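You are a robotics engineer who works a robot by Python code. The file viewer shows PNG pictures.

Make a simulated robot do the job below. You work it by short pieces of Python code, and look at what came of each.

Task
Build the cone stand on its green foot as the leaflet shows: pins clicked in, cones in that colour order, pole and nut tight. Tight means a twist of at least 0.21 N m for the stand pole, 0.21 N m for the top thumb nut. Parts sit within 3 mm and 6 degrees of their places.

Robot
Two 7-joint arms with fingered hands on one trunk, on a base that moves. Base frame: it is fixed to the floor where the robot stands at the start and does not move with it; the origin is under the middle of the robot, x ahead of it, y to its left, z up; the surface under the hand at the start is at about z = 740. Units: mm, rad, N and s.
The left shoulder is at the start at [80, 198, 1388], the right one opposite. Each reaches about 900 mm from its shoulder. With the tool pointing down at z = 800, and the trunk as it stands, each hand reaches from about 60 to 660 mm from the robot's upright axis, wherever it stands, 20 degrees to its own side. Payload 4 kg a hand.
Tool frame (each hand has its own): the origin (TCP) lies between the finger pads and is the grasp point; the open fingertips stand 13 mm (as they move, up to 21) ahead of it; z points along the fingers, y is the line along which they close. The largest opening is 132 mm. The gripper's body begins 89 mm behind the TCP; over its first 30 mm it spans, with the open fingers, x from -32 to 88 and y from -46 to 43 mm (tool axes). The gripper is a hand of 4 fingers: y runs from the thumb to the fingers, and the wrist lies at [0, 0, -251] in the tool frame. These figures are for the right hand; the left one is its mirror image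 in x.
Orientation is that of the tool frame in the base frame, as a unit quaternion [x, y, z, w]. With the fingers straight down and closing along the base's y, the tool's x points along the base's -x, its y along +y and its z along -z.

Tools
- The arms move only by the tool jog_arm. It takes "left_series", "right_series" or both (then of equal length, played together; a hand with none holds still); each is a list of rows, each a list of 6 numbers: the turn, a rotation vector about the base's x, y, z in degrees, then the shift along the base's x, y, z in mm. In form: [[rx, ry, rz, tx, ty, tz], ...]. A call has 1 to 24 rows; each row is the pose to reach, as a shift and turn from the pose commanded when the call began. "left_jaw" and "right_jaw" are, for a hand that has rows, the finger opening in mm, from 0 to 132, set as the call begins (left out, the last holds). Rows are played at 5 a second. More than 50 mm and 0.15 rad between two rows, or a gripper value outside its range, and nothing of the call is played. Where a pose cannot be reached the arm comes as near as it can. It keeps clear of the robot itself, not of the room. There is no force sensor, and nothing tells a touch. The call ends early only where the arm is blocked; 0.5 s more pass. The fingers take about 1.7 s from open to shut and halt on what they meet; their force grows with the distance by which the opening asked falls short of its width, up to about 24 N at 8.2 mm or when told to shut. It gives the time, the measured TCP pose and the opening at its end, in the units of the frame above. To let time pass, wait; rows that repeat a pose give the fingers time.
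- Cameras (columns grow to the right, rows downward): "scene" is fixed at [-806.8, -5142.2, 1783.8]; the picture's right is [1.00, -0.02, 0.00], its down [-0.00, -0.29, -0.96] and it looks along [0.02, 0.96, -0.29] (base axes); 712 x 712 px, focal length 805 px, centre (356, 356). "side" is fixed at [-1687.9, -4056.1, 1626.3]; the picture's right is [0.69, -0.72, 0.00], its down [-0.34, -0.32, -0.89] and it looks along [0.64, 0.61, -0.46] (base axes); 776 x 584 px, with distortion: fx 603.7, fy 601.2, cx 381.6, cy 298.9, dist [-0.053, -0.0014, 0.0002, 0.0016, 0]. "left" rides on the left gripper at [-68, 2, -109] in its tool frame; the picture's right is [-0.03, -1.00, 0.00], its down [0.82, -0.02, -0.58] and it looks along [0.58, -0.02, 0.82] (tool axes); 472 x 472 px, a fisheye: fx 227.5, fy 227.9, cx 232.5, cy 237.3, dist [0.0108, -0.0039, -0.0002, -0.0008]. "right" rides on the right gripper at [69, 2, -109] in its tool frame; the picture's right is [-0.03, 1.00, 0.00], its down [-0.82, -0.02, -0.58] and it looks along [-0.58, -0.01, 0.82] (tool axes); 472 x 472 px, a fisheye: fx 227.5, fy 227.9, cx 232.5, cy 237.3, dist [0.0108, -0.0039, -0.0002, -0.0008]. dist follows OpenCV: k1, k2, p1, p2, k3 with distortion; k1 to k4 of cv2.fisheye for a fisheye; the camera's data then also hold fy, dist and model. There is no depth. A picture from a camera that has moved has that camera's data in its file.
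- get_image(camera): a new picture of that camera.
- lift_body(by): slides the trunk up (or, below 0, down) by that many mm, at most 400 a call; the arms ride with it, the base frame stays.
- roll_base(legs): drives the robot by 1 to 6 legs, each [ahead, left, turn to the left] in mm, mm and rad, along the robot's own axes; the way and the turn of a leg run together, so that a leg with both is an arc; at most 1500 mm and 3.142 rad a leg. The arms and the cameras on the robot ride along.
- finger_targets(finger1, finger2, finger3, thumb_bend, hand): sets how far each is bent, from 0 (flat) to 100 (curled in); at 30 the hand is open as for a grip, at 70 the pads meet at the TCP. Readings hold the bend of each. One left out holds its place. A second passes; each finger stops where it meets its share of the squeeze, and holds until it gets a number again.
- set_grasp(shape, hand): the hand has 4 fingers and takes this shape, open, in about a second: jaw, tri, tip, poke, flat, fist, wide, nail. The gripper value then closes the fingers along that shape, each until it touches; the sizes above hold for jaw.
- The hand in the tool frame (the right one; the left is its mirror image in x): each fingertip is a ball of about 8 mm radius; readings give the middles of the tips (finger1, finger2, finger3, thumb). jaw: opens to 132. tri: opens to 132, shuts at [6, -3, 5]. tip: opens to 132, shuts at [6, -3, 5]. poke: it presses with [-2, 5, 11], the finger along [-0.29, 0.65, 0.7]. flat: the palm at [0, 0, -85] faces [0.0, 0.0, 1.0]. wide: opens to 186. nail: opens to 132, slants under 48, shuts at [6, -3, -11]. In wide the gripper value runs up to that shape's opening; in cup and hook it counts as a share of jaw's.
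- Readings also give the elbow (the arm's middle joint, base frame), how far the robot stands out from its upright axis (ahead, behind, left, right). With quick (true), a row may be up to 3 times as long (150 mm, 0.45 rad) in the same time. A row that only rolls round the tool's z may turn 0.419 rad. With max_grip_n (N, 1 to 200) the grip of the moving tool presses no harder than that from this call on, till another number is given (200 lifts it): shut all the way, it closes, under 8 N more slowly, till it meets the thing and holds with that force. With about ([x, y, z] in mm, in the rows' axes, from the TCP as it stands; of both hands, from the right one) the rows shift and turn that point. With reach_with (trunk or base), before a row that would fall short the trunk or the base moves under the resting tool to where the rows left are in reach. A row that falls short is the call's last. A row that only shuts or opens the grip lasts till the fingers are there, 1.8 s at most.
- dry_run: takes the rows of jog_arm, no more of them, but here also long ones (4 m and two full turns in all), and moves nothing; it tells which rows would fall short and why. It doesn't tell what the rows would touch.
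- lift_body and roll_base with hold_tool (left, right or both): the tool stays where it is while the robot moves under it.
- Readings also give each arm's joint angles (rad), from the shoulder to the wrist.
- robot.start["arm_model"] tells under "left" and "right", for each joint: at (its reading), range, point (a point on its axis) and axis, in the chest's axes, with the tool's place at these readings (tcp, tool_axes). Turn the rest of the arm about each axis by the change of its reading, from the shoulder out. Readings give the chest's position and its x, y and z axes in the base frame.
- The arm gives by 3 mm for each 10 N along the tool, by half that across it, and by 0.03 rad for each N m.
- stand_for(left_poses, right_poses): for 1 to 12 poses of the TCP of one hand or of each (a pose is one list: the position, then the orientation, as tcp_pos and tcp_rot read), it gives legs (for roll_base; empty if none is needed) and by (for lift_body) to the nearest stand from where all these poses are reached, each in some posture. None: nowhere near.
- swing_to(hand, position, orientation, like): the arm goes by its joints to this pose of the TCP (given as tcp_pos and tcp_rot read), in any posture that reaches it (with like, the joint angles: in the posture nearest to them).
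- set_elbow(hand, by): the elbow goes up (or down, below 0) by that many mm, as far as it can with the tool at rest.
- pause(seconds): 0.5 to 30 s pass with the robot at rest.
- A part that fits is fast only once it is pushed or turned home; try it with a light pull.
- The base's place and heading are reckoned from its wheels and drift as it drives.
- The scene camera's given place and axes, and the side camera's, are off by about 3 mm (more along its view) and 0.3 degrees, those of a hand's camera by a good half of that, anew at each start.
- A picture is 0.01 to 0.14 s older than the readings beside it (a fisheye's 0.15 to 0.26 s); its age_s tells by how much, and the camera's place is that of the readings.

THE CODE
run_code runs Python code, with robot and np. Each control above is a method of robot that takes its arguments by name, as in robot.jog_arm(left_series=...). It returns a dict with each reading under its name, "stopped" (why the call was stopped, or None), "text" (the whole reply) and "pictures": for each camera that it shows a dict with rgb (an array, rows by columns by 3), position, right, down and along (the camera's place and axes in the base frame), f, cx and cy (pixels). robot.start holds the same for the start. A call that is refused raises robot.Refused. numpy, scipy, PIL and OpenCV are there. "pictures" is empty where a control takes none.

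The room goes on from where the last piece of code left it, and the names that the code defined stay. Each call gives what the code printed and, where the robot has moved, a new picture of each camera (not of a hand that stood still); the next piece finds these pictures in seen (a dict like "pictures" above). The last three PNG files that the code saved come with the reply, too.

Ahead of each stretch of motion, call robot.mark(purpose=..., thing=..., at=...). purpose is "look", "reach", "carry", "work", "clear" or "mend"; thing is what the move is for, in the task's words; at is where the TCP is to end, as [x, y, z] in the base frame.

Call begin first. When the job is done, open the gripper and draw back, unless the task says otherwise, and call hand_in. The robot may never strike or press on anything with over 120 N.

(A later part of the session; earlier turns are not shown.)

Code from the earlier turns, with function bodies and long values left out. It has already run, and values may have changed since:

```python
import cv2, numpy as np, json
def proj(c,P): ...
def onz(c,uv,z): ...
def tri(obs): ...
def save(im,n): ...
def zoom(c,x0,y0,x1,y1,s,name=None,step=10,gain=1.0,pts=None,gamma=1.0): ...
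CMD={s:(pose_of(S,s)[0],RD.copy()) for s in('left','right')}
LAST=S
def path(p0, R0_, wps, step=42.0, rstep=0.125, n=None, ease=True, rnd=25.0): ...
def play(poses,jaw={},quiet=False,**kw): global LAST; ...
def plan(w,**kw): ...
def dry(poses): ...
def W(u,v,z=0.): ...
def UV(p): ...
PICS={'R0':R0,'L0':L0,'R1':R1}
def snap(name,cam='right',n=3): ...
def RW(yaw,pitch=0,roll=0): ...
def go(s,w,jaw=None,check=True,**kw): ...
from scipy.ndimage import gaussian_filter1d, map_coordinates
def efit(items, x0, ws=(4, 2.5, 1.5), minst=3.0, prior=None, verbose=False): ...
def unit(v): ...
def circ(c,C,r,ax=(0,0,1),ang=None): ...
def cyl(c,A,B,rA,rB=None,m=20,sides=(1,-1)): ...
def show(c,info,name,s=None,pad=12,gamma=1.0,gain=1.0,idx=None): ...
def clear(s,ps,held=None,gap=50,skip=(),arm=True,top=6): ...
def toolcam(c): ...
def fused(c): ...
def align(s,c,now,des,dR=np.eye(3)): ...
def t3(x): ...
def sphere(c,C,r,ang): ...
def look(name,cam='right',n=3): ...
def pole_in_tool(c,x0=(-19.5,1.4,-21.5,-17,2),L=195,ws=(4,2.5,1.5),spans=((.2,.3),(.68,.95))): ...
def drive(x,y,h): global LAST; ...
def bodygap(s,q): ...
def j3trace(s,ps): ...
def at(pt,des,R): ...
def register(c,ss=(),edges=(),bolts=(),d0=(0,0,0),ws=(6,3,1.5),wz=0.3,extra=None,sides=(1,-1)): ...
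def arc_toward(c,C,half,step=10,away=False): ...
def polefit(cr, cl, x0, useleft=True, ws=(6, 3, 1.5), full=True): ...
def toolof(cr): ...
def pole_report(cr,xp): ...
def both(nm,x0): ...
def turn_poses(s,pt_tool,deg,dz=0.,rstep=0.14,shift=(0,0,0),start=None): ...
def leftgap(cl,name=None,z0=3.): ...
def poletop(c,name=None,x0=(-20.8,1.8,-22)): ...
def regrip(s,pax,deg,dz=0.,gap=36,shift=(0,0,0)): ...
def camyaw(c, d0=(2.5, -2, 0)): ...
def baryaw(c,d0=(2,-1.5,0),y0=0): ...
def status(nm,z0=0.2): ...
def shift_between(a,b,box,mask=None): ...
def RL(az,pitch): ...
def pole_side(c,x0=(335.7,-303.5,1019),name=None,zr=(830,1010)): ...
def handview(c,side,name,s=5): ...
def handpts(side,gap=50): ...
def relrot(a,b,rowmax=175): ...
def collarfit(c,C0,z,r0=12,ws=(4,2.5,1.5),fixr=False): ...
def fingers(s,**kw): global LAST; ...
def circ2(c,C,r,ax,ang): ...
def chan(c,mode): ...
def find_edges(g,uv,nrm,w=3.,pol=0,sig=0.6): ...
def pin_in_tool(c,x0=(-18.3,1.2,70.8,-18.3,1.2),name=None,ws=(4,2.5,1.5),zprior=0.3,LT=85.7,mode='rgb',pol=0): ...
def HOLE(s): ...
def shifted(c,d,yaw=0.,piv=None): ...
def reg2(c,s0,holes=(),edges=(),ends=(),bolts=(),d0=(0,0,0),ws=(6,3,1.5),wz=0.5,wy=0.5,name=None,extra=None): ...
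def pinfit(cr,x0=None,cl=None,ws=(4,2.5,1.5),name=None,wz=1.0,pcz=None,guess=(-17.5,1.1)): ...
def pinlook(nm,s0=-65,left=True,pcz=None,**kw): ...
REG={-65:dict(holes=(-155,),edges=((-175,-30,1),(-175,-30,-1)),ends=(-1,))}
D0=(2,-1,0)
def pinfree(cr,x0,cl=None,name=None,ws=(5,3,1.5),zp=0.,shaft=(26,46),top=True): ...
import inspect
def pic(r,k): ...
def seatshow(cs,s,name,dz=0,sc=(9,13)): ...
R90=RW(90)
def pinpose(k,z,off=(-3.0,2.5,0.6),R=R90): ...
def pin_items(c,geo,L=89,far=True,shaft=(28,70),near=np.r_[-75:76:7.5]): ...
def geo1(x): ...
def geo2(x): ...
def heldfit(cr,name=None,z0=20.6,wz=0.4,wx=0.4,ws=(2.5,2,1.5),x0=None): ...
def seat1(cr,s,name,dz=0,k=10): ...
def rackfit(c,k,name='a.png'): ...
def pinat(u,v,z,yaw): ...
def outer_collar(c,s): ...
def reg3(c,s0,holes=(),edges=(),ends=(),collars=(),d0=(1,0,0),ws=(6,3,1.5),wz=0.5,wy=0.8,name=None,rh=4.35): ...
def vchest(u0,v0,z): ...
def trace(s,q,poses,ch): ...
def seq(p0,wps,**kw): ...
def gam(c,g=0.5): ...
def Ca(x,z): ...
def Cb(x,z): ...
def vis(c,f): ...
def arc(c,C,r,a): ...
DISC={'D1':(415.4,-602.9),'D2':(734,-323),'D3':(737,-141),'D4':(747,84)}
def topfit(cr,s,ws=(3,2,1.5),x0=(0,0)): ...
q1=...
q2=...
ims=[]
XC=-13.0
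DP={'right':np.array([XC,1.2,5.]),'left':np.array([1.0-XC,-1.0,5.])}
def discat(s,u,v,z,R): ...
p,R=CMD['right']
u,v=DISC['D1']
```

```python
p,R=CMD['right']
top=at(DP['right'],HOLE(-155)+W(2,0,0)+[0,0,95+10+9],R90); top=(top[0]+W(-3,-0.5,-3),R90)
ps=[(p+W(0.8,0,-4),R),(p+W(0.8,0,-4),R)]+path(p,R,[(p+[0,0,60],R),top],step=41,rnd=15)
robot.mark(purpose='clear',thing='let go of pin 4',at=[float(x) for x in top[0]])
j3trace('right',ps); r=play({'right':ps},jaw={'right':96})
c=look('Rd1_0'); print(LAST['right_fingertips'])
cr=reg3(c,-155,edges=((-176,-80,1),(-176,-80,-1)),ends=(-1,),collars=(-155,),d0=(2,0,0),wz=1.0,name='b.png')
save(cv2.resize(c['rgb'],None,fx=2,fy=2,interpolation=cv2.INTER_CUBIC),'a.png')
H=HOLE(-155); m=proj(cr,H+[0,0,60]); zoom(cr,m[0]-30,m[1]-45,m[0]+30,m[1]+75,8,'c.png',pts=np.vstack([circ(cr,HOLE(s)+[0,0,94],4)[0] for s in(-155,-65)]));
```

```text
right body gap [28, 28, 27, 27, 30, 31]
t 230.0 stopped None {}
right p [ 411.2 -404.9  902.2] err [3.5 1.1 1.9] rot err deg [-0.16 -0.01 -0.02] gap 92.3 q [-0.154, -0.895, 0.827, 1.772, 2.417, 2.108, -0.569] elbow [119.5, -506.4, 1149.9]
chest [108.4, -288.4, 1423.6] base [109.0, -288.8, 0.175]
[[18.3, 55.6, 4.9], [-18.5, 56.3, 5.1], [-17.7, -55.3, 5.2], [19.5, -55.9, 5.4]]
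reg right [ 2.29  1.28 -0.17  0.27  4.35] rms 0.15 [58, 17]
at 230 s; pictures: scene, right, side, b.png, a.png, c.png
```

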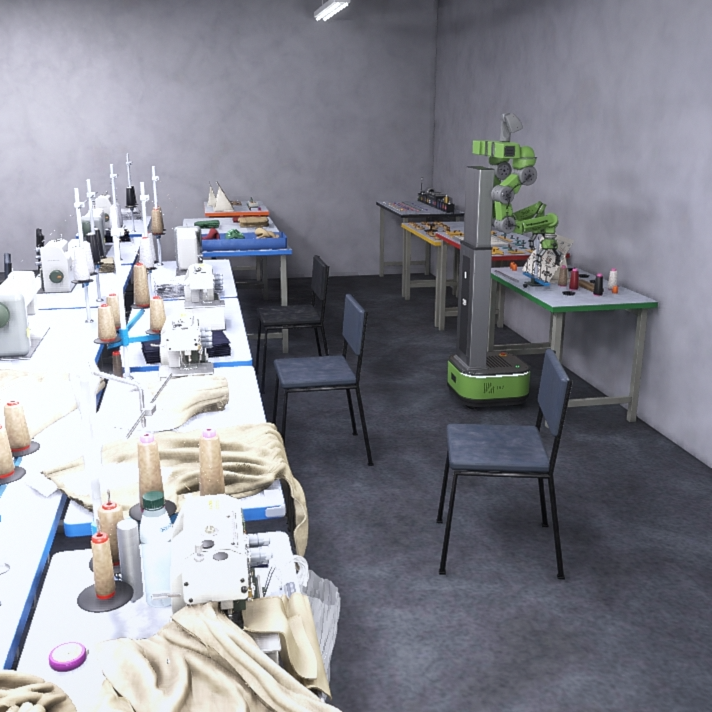

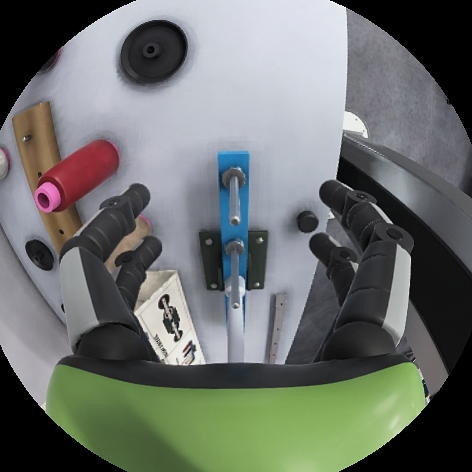

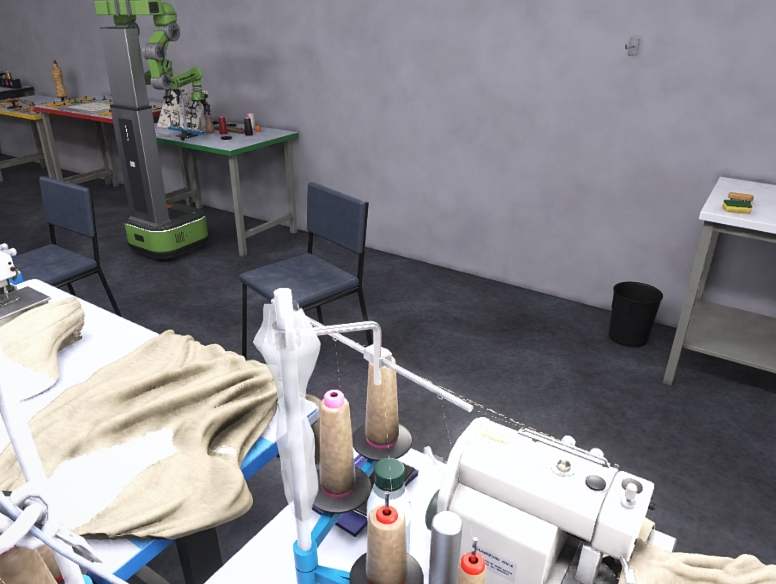

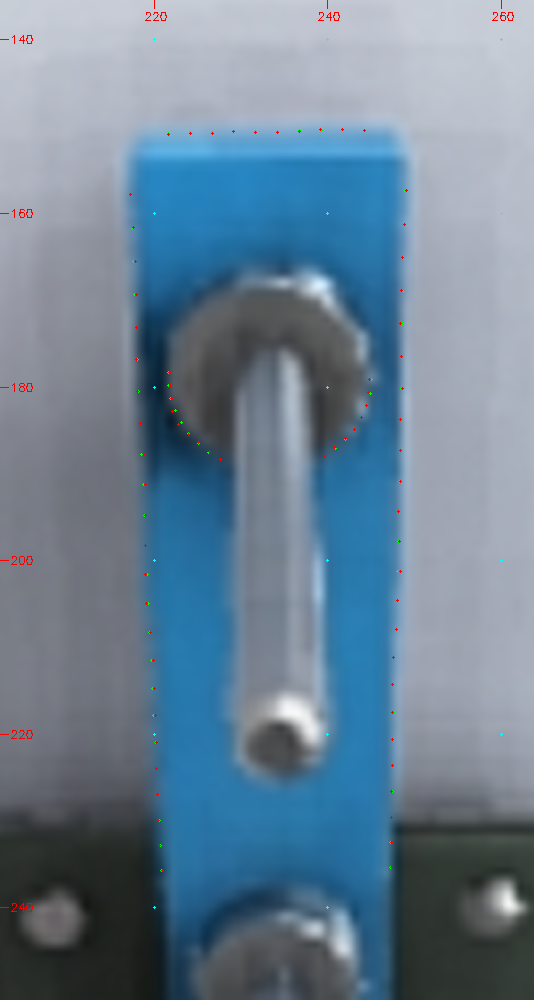

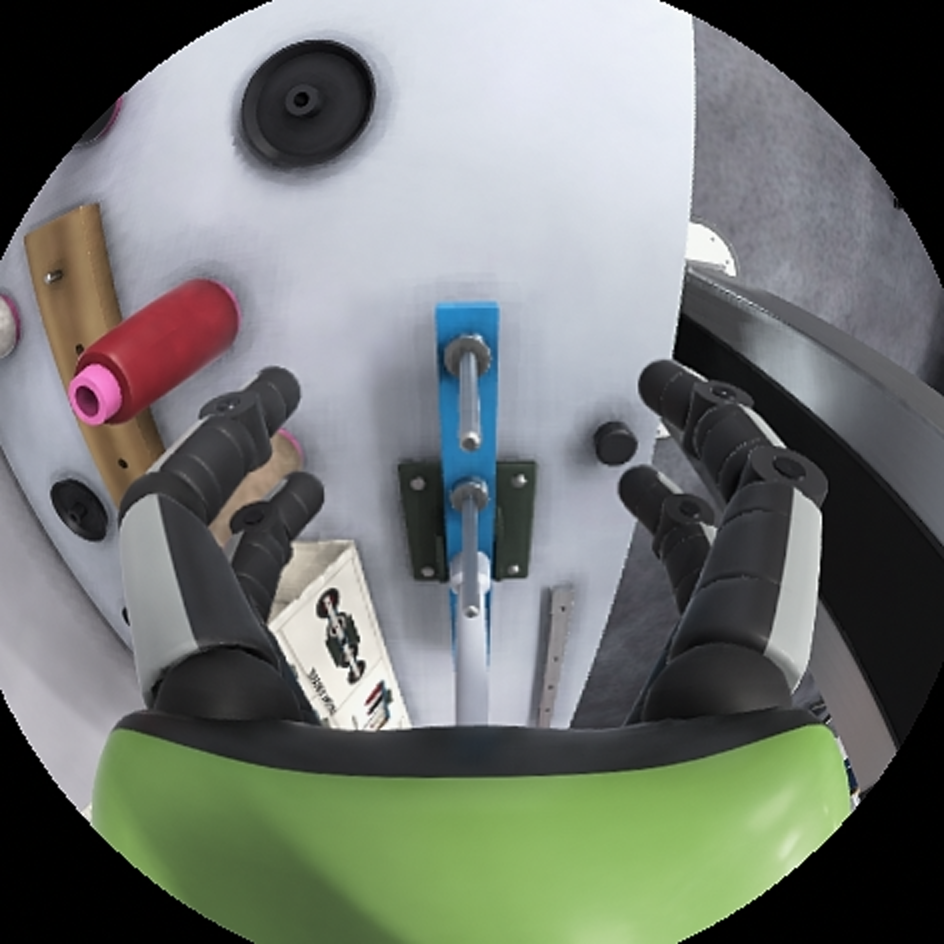

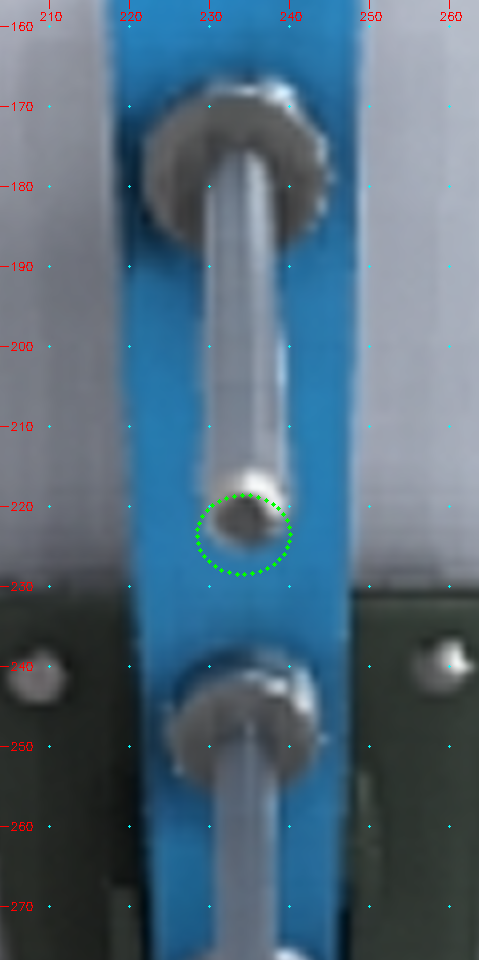

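```python
q0=cr; qb_=reg2(fused(PICS['Rp1b']),-65,**REG[-65],d0=D0); q3=reg3(fused(PICS['Rp3d']),65,**REG[65],d0=(3,0,0)); q4=reg3(fused(PICS['Rp4g']),-155,**REG[-155],d0=(2,0,0),wz=1.0); q5=reg2(fused(PICS['Rp2g']),155,**REG[155],d0=(0,0,0))
ims=[]
for q,s,hw in((q0,-155,12),(q0,-65,12),(q2,-65,12),(qb_,-65,16),(q1,155,12),(q3,155,24),(q1,65,12),(q2,65,12)):
    m=proj(q,HOLE(s)+[0,0,95]); ims.append(zoom(q,m[0]-hw,m[1]-hw,m[0]+hw,m[1]+hw,156/hw,pts=[m],step=5 if hw<20 else 10)[:310,:310])
save(np.vstack([np.hstack(ims[:4]),np.hstack(ims[4:])]),'a.png')
```

```text
reg right [ 1.76 -0.11 -0.36  0.24] rms 0.14 [30, 70]
reg right [3.31 0.01 0.18 0.11 4.35] rms 0.18 [41, 16]
reg right [ 1.71  0.99 -0.19  0.09  4.35] rms 0.15 [18]
reg right [ 0.37 -0.75 -0.69  0.19] rms 0.17 [30, 64]
at 230 s; pictures: a.png
```

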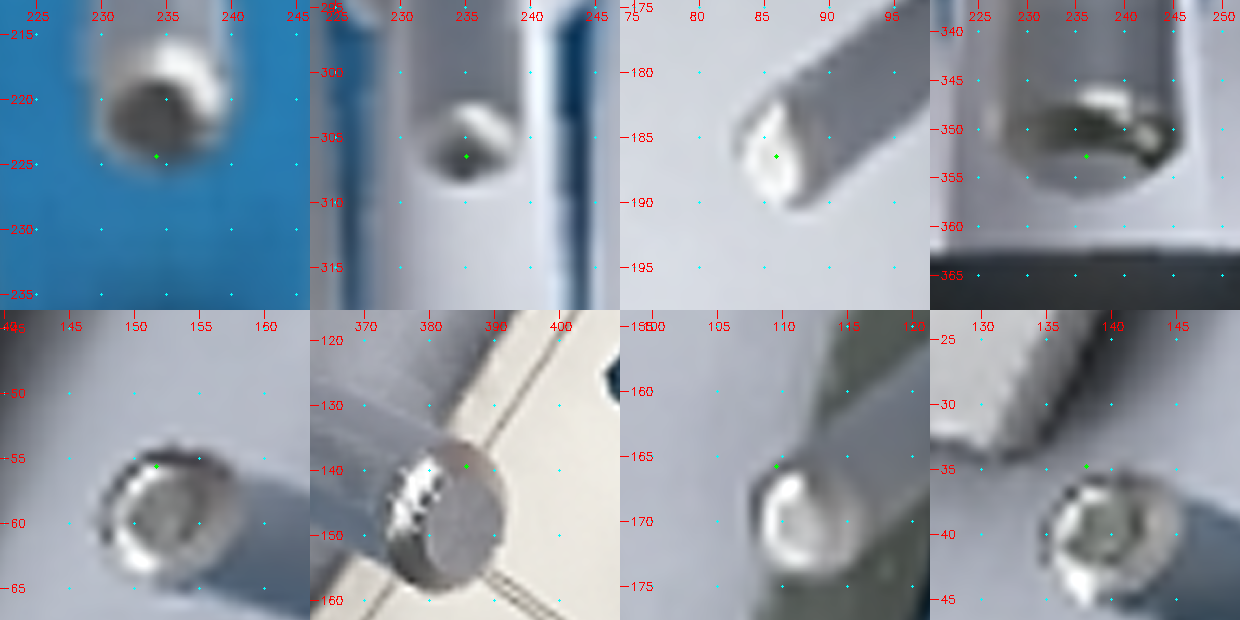

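```python
ZT=879.5
for s,ob in((155,[(q1,(152.3,59.6)),(q3,(385,149.3))]),(65,[(q1,(110.8,171.0)),(q2,(139.2,39.6))]),(-65,[(q0,(234.8,307)),(q2,(85.6,186.6)),(qb_,(236.2,354.2))])):
    P,e=tri(ob); print(s,np.round(UV(P-HOLE(s)),2),e,[np.round(UV(onz(q,np.array(m),ZT)-HOLE(s))[:2],2) for q,m in ob])
print(np.round(UV(onz(q0,np.array((233.9,221.4)),ZT)-HOLE(-155)),2))
def discfit(c,x0,name=None,z=740.,ws=(4,2.5,1.5),rim=np.r_[0:360:8],wz=1.0,hole=True,tilt=False):
    g=gam(c)
    def C(x,h): return W(x[0],x[1],x[2]+h)
    it=[(g,lambda x:circ2(g,C(x,11.05),38.9,[0,0,1],rim),None,1),(g,lambda x:circ(g,C(x,18.35),8.97,ang=np.r_[0:360:12]),None,0)]
    if hole: it.append((g,lambda x:circ(g,C(x,18.35),4.21,ang=np.r_[0:360:15]),None,1))
    x,i=efit(it,[x0[0],x0[1],z],ws=ws,minst=2,prior=lambda x:[wz*(x[2]-z)]); print('disc',np.round(x,2),round(i['rms'],2),i['n'])
    if name: show(g,i,name,s=8)
    return x
xd=discfit(c,DISC['D1'],'b.png')
u,v=xd[:2]; Rd=R90; off=W(-3.3,-0.5,-2)
e=discat('right',u,v,749+12,Rd); e=(e[0]+off,Rd)
wr=[(W(385,-500,880),Rd),(W(412,-590,830),Rd),(e[0]+W(0,0,25),Rd),e]
ps=plan({'right':wr},step=41,rnd=25)
j3trace('right',ps['right']); clear('right',ps['right'],gap=96,top=5); print(dry(ps)[:160])
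```

```text
155 [ 1.83 -2.58 95.2 ] [array([-0.01,  0.02]), array([ 0.03, -0.05])] [array([ 1.82, -2.56]), array([ 1.83, -2.59])]
65 [ 2.87 -3.29 95.93] [array([0.23, 0.01]), array([-0.26, -0.05])] [array([ 2.38, -3.76]), array([ 2.73, -3.21])]
-65 [9.00e-02 1.30e-01 9.56e+01] [array([0.18, 0.01]), array([0.05, 0.02]), array([-0.3 ,  0.01])] [array([0.27, 0.62]), array([-0.17, -0.15]), array([-0.03,  0.97])]
[ 0.17 -2.49 95.2 ]
disc [ 416.18 -601.78  739.92] 0.24 [42, 30, 24]
right body gap [23, 9, 1, 17, 30, 44, 50]
rows 7 clear: [('hand/table', 11, 6), ('hand/p-155', 14, 1), ('hand/black', 25, 5), ('hand/red', 27, 2), ('hand/tan', 83, 1)]
qmin [-0.09 -0.84  0.55  1.18  2.43  1.65 -0.92  0.01] qmax [ 0.39 -0.35  0.82  1.71  2.64  2.1  -0.62  0.01] end [ 0.39 -0.35  0.55  1.18  2.64  1.65 -0.89  0.01]
every row is in reach
right fingertips at the last pose, as now bent (base frame): [[466.0, -561.0, 761.0], [460.0, -526.0, 761.0], [570.0, -506.0, 761.0], [576
at 230 s; pictures: scene, side, b.png
```

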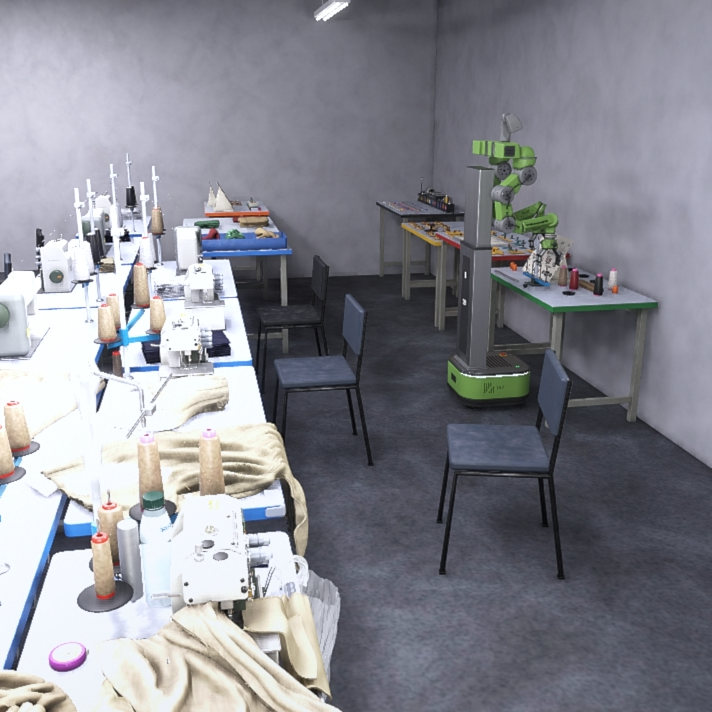

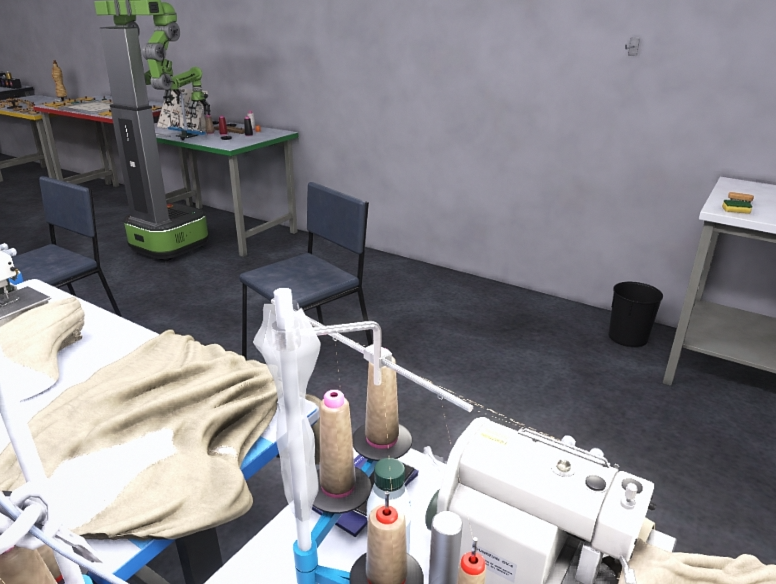

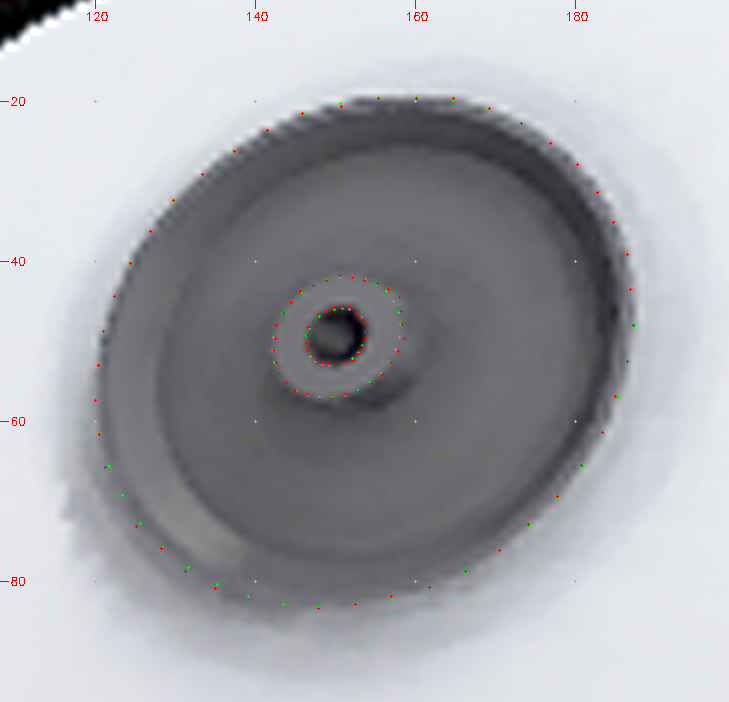

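```python
TOP={155:(1.83,-2.58),65:(2.7,-3.4),-65:(0.05,0.2),-155:(0.17,-2.6)}; ZT=879.7
wr=[(W(400,-482,890),Rd),(W(412,-560,828),Rd),(e[0]+W(0,3,25),Rd),e]
ps=plan({'right':wr},step=41,rnd=22)
g=j3trace('right',ps['right']); clear('right',ps['right'],gap=96,top=5)
if g>3:
    robot.mark(purpose='reach',thing='the near black disc',at=[float(x) for x in e[0]-[0,0,12]])
    r=play(ps); c=look('Rd1a'); xd=discfit(c,xd,'a.png',wz=0.5)
    print('disc in tool',np.round(c['tR'].T@(W(xd[0],xd[1],xd[2]+9)-c['tp']),2),'tilt',np.round(np.degrees(UV(c['tR'][:,2])[:2]),2))
```

```text
right body gap [27, 21, 8, 8, 20, 31, 44, 50]
rows 8 clear: [('hand/p-155', -1, 1), ('hand/table', 11, 7), ('hand/red', 11, 3), ('hand/black', 24, 6), ('hand/tan', 65, 1)]
qmin [-0.12 -0.84  0.55  1.18  2.41  1.65 -0.91  0.01] qmax [ 0.39 -0.35  0.84  1.71  2.64  2.13 -0.61  0.01] end [ 0.39 -0.35  0.55  1.18  2.64  1.65 -0.89  0.01]
t 232.5 stopped None {}
right p [ 518.  -533.7  764.8] err [3.4 0.3 0.8] rot err deg [-0.03  0.32 -0.18] gap 96.1 q [0.382, -0.349, 0.55, 1.189, 2.635, 1.669, -0.887] elbow [230.6, -473.8, 1108.1]
chest [108.5, -288.9, 1423.9] base [109.0, -288.8, 0.175]
disc [ 415.68 -602.57  739.2 ] 0.25 [45, 28, 20]
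disc in tool [-12.48   2.15  17.65] tilt [-0.24 -0.14]
at 233 s; pictures: scene, right, side, a.png
```

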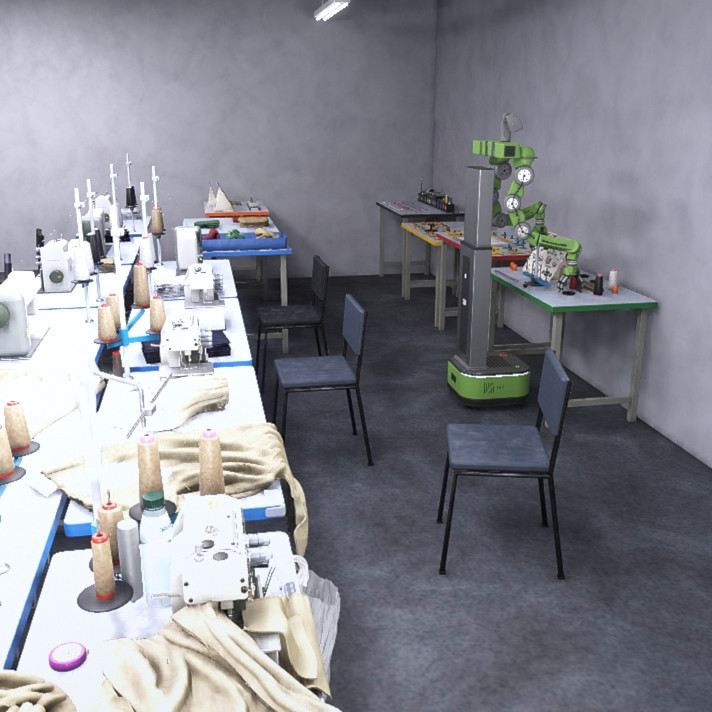

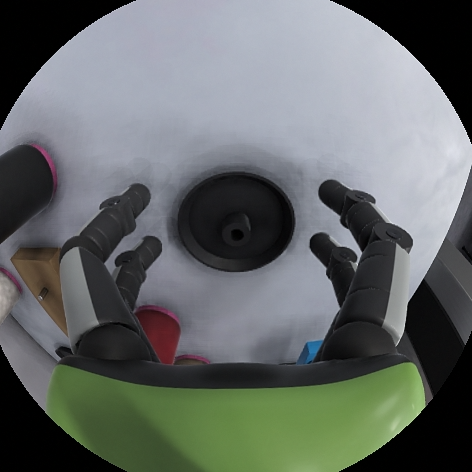

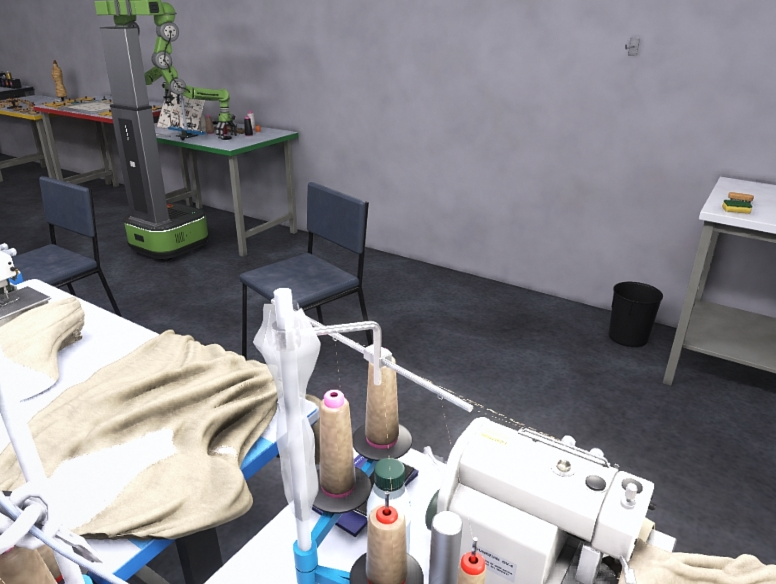

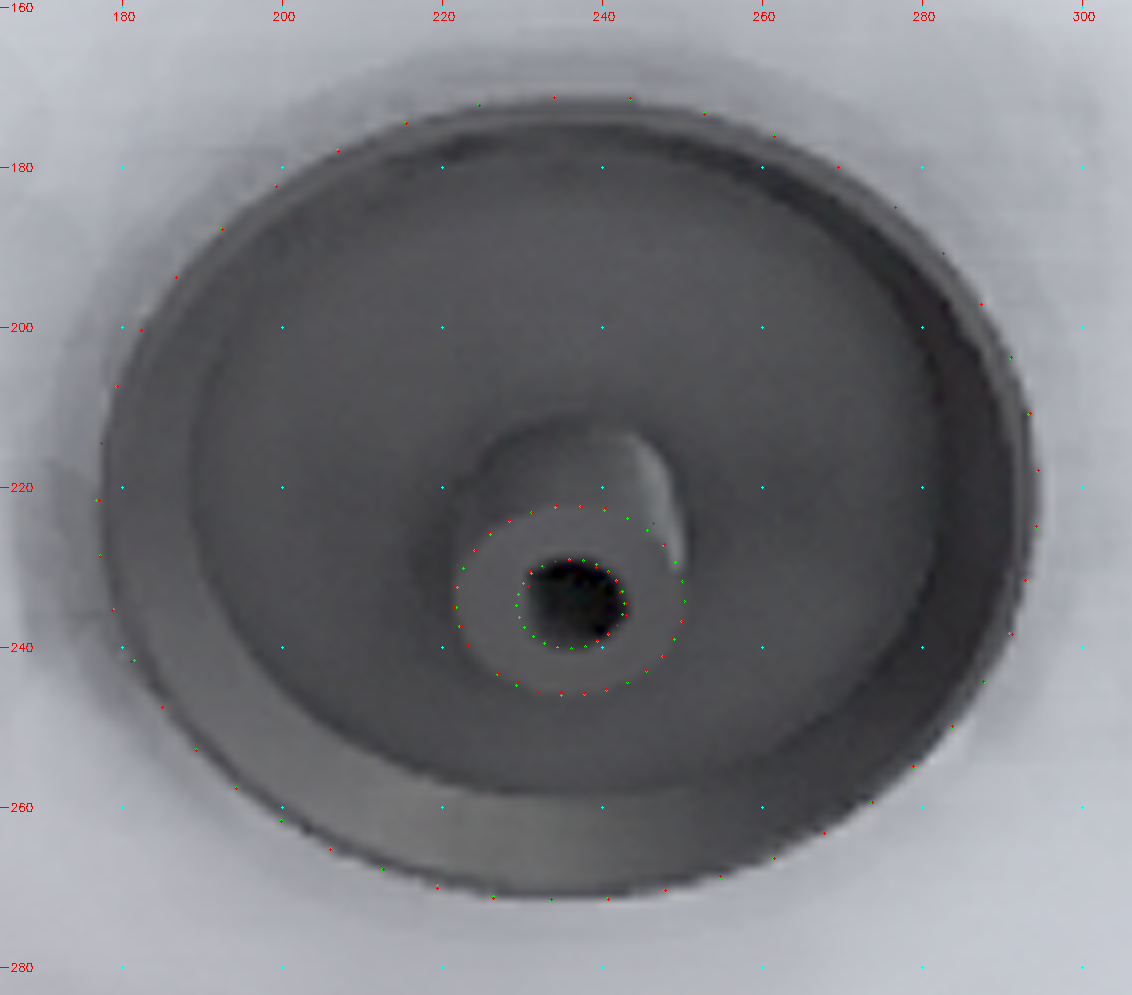

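```python
src=inspect.getsource(clear).replace("    if arm:\n        qs=np.array(qs)","    globals()['CLR']={a+'/'+b:v[0] for (a,b),v in best.items()}\n    if arm:\n        qs=np.array(qs)")
exec(src)
def minclr(ok=()): return min(v for k,v in CLR.items() if not any(o in k for o in ok))
cl=fused(snap('Ld1a','left',n=5))
clr=reg3(cl,-110,edges=((-175,-100,1),(-140,-100,-1)),ends=(-1,),collars=(-65,-155),d0=(3,-1,0),wz=1.0,ws=(4,3,1.5))
pts=np.vstack([cyl(clr,HOLE(s)+[0,0,8],HOLE(s)+W(*TOP[s],95),4,m=14)[0] for s in(-155,-65)])
m=proj(clr,HOLE(-110)+[0,0,50]); save(np.hstack([zoom(clr,m[0]-22,m[1]-35,m[0]+22,m[1]+40,13),zoom(clr,m[0]-22,m[1]-35,m[0]+22,m[1]+40,13,pts=pts)]),'a.png')
```

```text
reg left [ 0.48 -4.55 -0.13 -0.71  4.35] rms 0.45 [22, 20]
at 233 s; pictures: a.png
```

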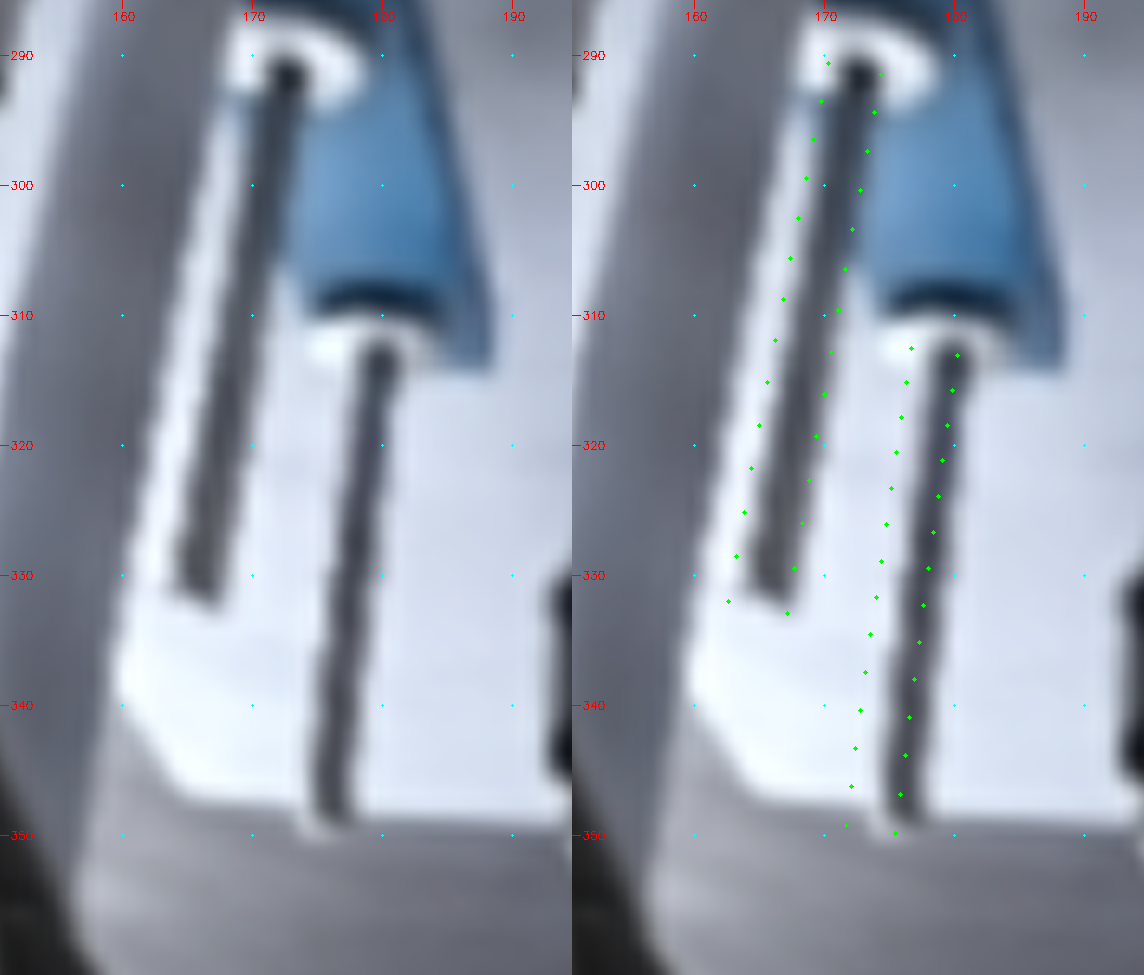

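```python
g=clr['rgb'].astype(np.float32).mean(2)
for s in(-65,-155):
    o=[]
    for z in np.arange(35,88,4.):
        du=np.linspace(-9,9,73); P=np.array([HOLE(s)+W(a,TOP[s][1]*z/95,z) for a in du]); uv=proj(clr,P)
        pr=map_coordinates(g,[uv[:,1],uv[:,0]],order=3); w=np.clip(np.percentile(pr,75)-pr-25,0,None); o.append((z,(w*du).sum()/w.sum()))
    o=np.array(o); k=np.polyfit(o[:,0],o[:,1],1); print(s,np.round(o[:,1],1),'slope*95',round(k[0]*95,2),'at base',round(k[1],2))
```

```text
-65 [1.8 2.  1.8 0.9 0.9 0.7 0.9 0.9 0.7 1.1 0.4 0.8 0.8 0.8] slope*95 -1.91 at base 2.26
-155 [3.4 3.4 3.7 4.1 3.6 3.7 4.2 4.2 3.8 3.9 4.4 4.3 4.2 4.6] slope*95 1.81 at base 2.79
at 233 s; pictures: none, as the robot has not moved
```

```python
def bend_for(y): return 70-(y-8)/1.65
now=c['tp']+c['tR']@DP['right']
tg=align('right',c,now,W(xd[0],xd[1],748.5),R90@c['tR'].T)
r=go('right',[tg],check=False)
c=look('Rd1b'); xd2=discfit(c,xd,wz=0.5); a=c['tR'].T@(W(xd2[0],xd2[1],xd2[2]+9)-c['tp']); print('disc in tool',np.round(a,2))
def disc_targets(xc,sq=4.0,light=0.6):
    yf=np.sqrt(44.4**2-(18.5+xc)**2)-sq; yn=np.sqrt(45.3**2-(18.2-xc)**2)-light
    return dict(finger1=float(bend_for(yn)),thumb_bend=float(bend_for(yn)),finger2=float(bend_for(yf)),finger3=float(bend_for(yf)))
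print(disc_targets(a[0]))
if abs(a[2]-5)<1.5:
    fingers('right',**disc_targets(a[0]))
    c=fused(snap('Rd1c')); zoom(c,150,150,320,300,6,'a.png',gamma=0.5)
```

```text
t 233.5 stopped None {}
right p [ 517.8 -533.6  752.4] err [4.  1.1 0.8] rot err deg [-0.42  0.11  0.15] gap 96.1 q [0.384, -0.333, 0.52, 1.168, 2.66, 1.613, -0.873] elbow [230.2, -472.1, 1108.5]
chest [108.5, -289.0, 1423.9] base [109.0, -288.8, 0.175]
UV [ 417.3 -615.4  752.4] tips [[18.3, 55.6, 4.9], [-18.5, 56.3, 5.1], [-17.7, -55.3, 5.2], [19.5, -55.9, 5.4]] bend [41.0, 41.0, 41.0, 41.0]
disc [ 416.49 -603.04  739.38] 0.3 [45, 28, 24]
disc in tool [-12.49   0.62   5.18]
{'finger1': 55.01867495095627, 'thumb_bend': 55.01867495095627, 'finger2': 50.61123429602889, 'finger3': 50.61123429602889}
t 235.3 tips [[17.7, 31.5, 4.7], [-17.1, 39.8, 4.7], [-17.6, -41.6, 4.8], [19.0, -32.4, 5.5]] [55.0, 51.0, 50.0, 55.0] None
at 235 s; pictures: scene, right, side, a.png
```

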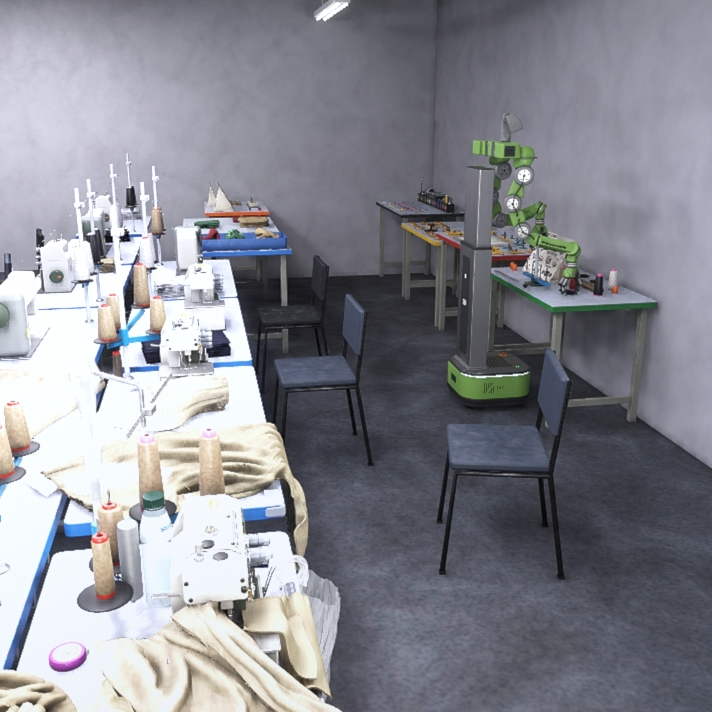

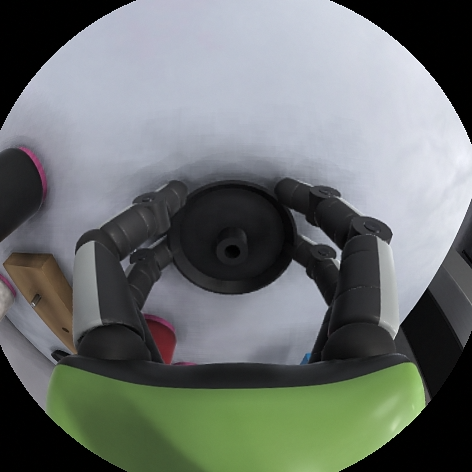

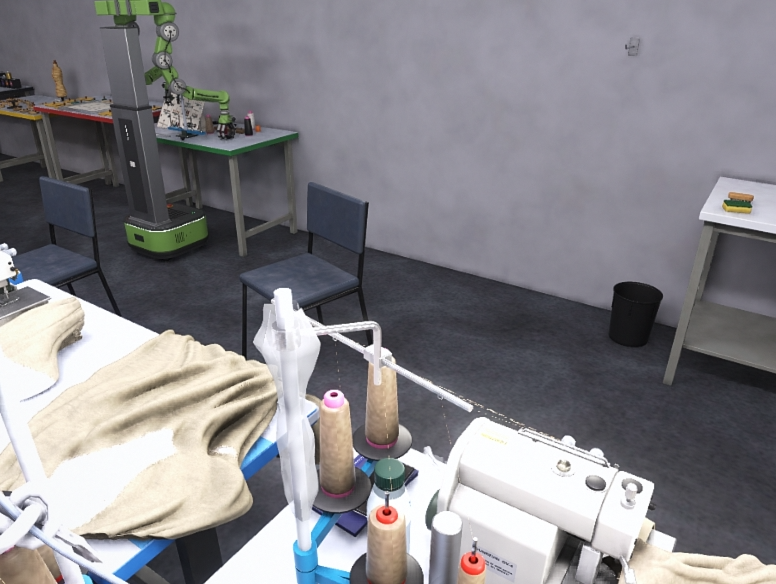

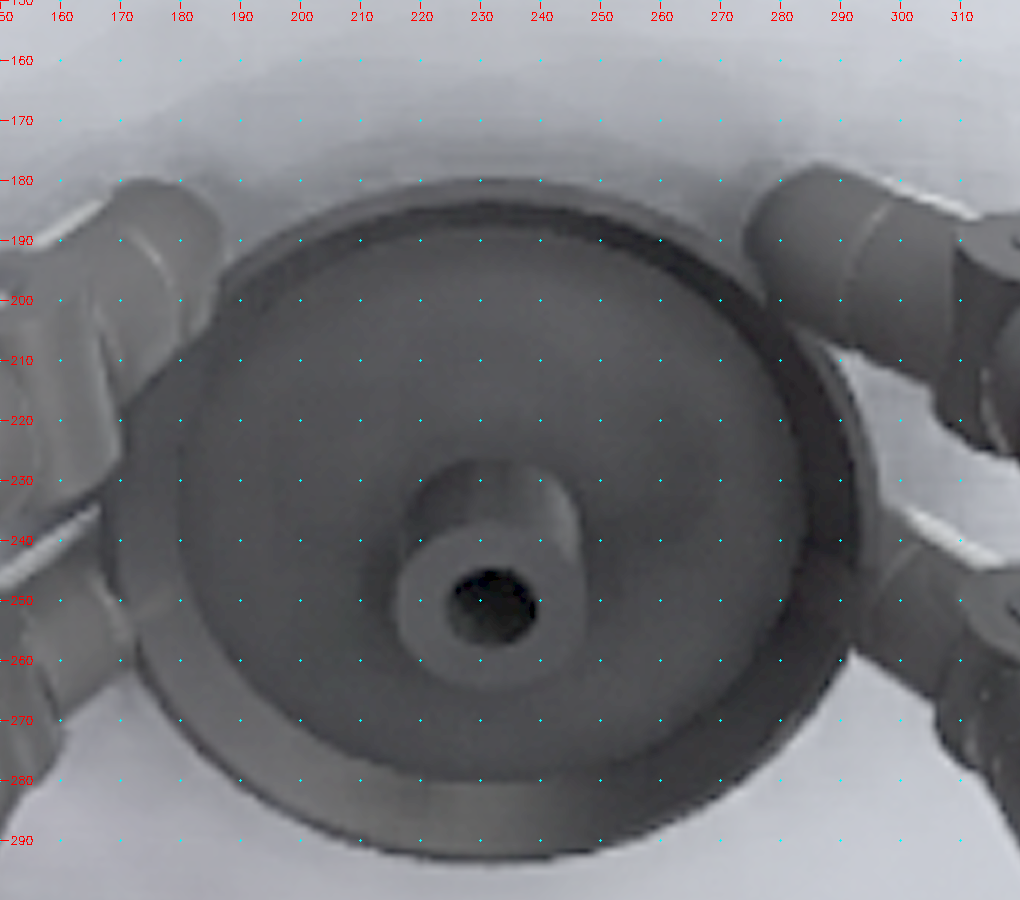

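```python
def dischand(c,x0=None,name=None,rim=None,ws=(4,2.5,1.5),wz=0.0,z0=14.):
    g=gam(toolcam(c)); s=c['side']
    rim=np.r_[-32:33:6,118:243:6] if rim is None else rim
    def geo(x): return np.array(x[:3]),unit([x[3],x[4],-57.3])
    it=[(g,lambda x:circ2(g,geo(x)[0]+11.05*geo(x)[1],38.9,geo(x)[1],rim),None,1),
        (g,lambda x:circ2(g,geo(x)[0]+18.35*geo(x)[1],8.97,geo(x)[1],np.r_[0:360:12]),None,0),
        (g,lambda x:circ2(g,geo(x)[0]+18.35*geo(x)[1],4.21,geo(x)[1],np.r_[0:360:15]),None,1),
        (g,lambda x:circ2(g,geo(x)[0]+4.47*geo(x)[1],32.29,geo(x)[1],np.r_[100:261:8]),None,0)]
    if x0 is None: x0=[DP[s][0],DP[s][1],14,0,0]
    x,i=efit(it,x0,ws=ws,minst=1.0,prior=lambda x:[wz*(x[2]-z0),.02*x[3],.02*x[4]]); print('disc in tool',np.round(x,2).tolist(),'rms',round(i['rms'],2),i['n'])
    if name: show(g,i,name,s=7)
    A,d=geo(x); return c['tp']+c['tR']@A,c['tR']@d,x
for k in('Rd1b','Rd1c'): A,d,xk=dischand(fused(PICS[k]),name='a.png')
save(np.hstack([zoom(PICS[k],130,160,340,290,3,gamma=0.4) for k in('Rd1b','Rd1c')]),'b.png')
t=toolcam(c); pts=np.vstack([sphere(t,np.array(f)+[-0.3,1.2,0],8,np.arange(0,360,15))[0] for f in LAST['right_fingertips']]); zoom(c,140,160,330,290,6,'c.png',gamma=0.4,pts=pts);
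```

```text
disc in tool [-12.7, 0.57, 14.5, 0.3, 0.02] rms 0.3 [32, 28, 24, 20]
disc in tool [-7.38, 1.69, 7.64, -6.84, -5.4] rms 0.67 [20, 21, 20, 7]
at 235 s; pictures: a.png, b.png, c.png
```

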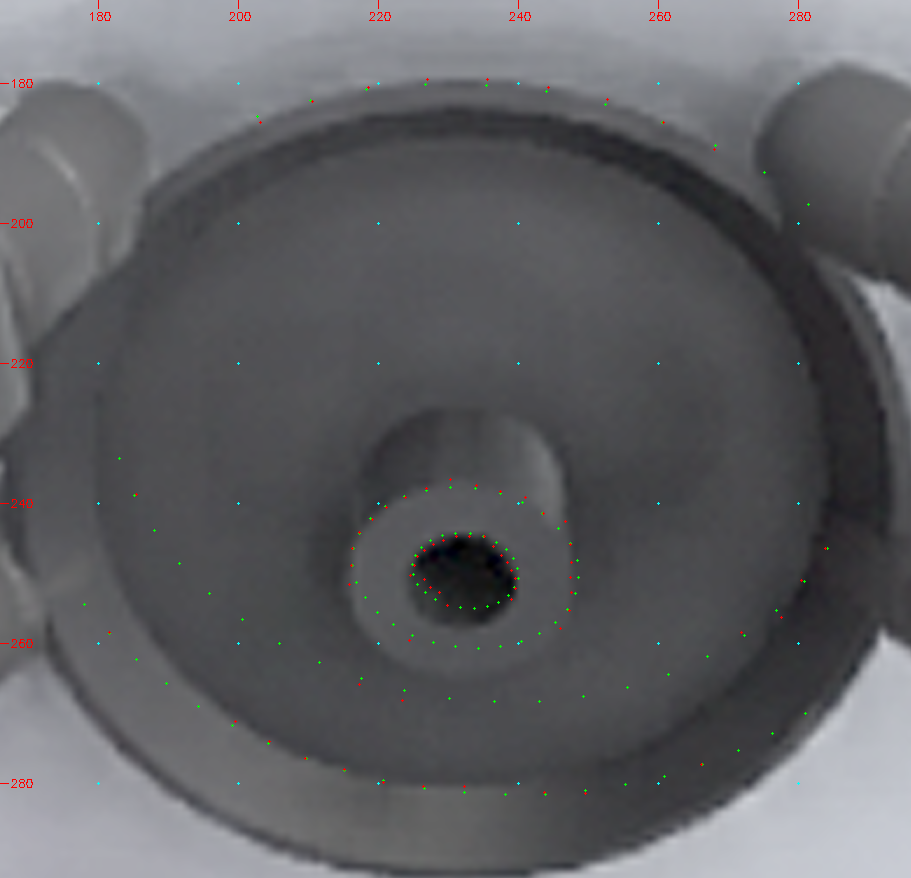

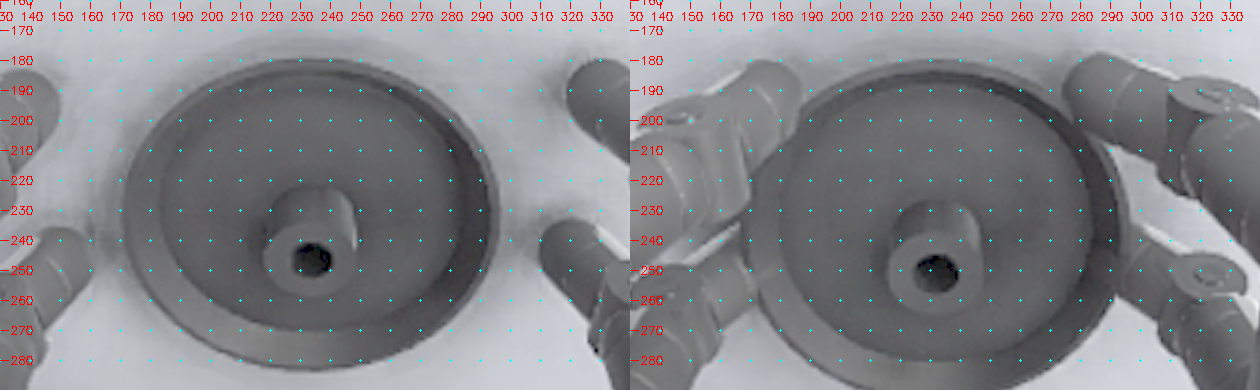

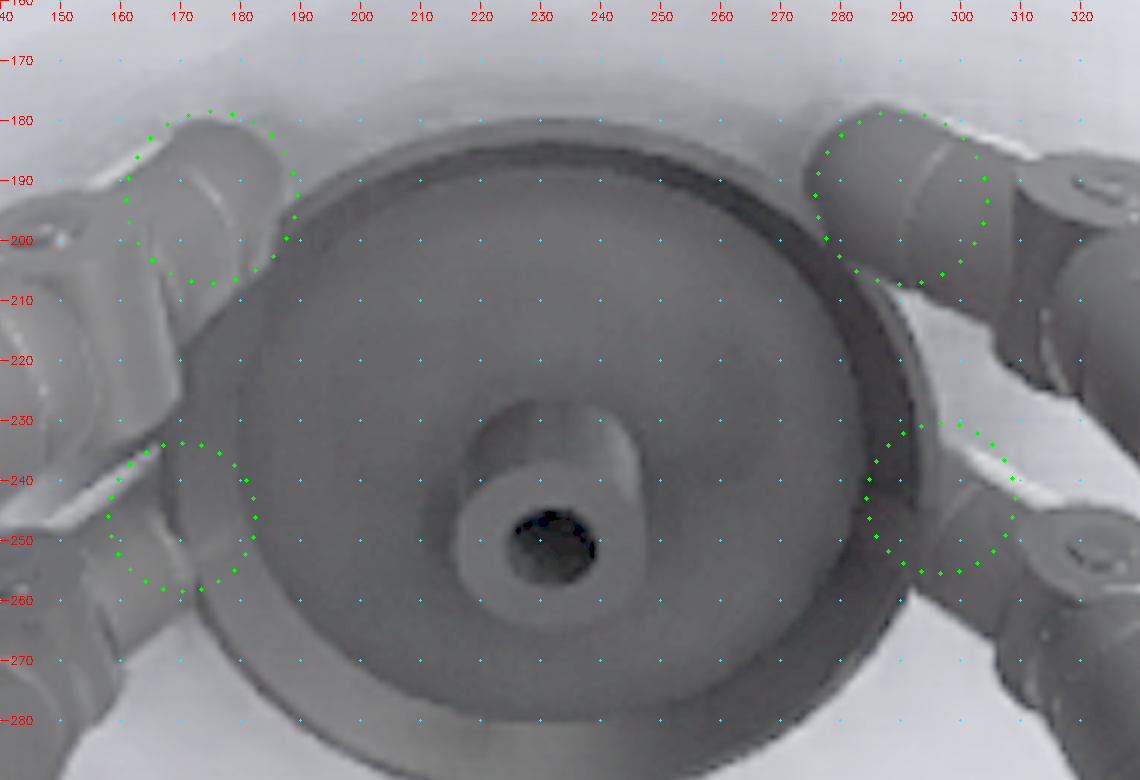

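```python
A,d,xk=dischand(c,x0=[-13,0,10,6,0],name='a.png',ws=(6,4,2.5,1.5))
A_,d_=np.array(xk[:3]),unit([xk[3],xk[4],-57.3])
for f in LAST['right_fingertips']:
    w=np.array(f)+[-0.3,1.2,0]-A_; h=w@d_; print('tip height',round(h,1),'radius',round(np.linalg.norm(w-h*d_),1))
```

```text
disc in tool [-13.44, -0.71, 8.33, 7.04, 0.99] rms 0.24 [32, 29, 24, 20]
tip height 7.9 radius 44.9
tip height 3.8 radius 41.9
tip height 2.3 radius 40.0
tip height 6.2 radius 44.0
at 235 s; pictures: a.png
```

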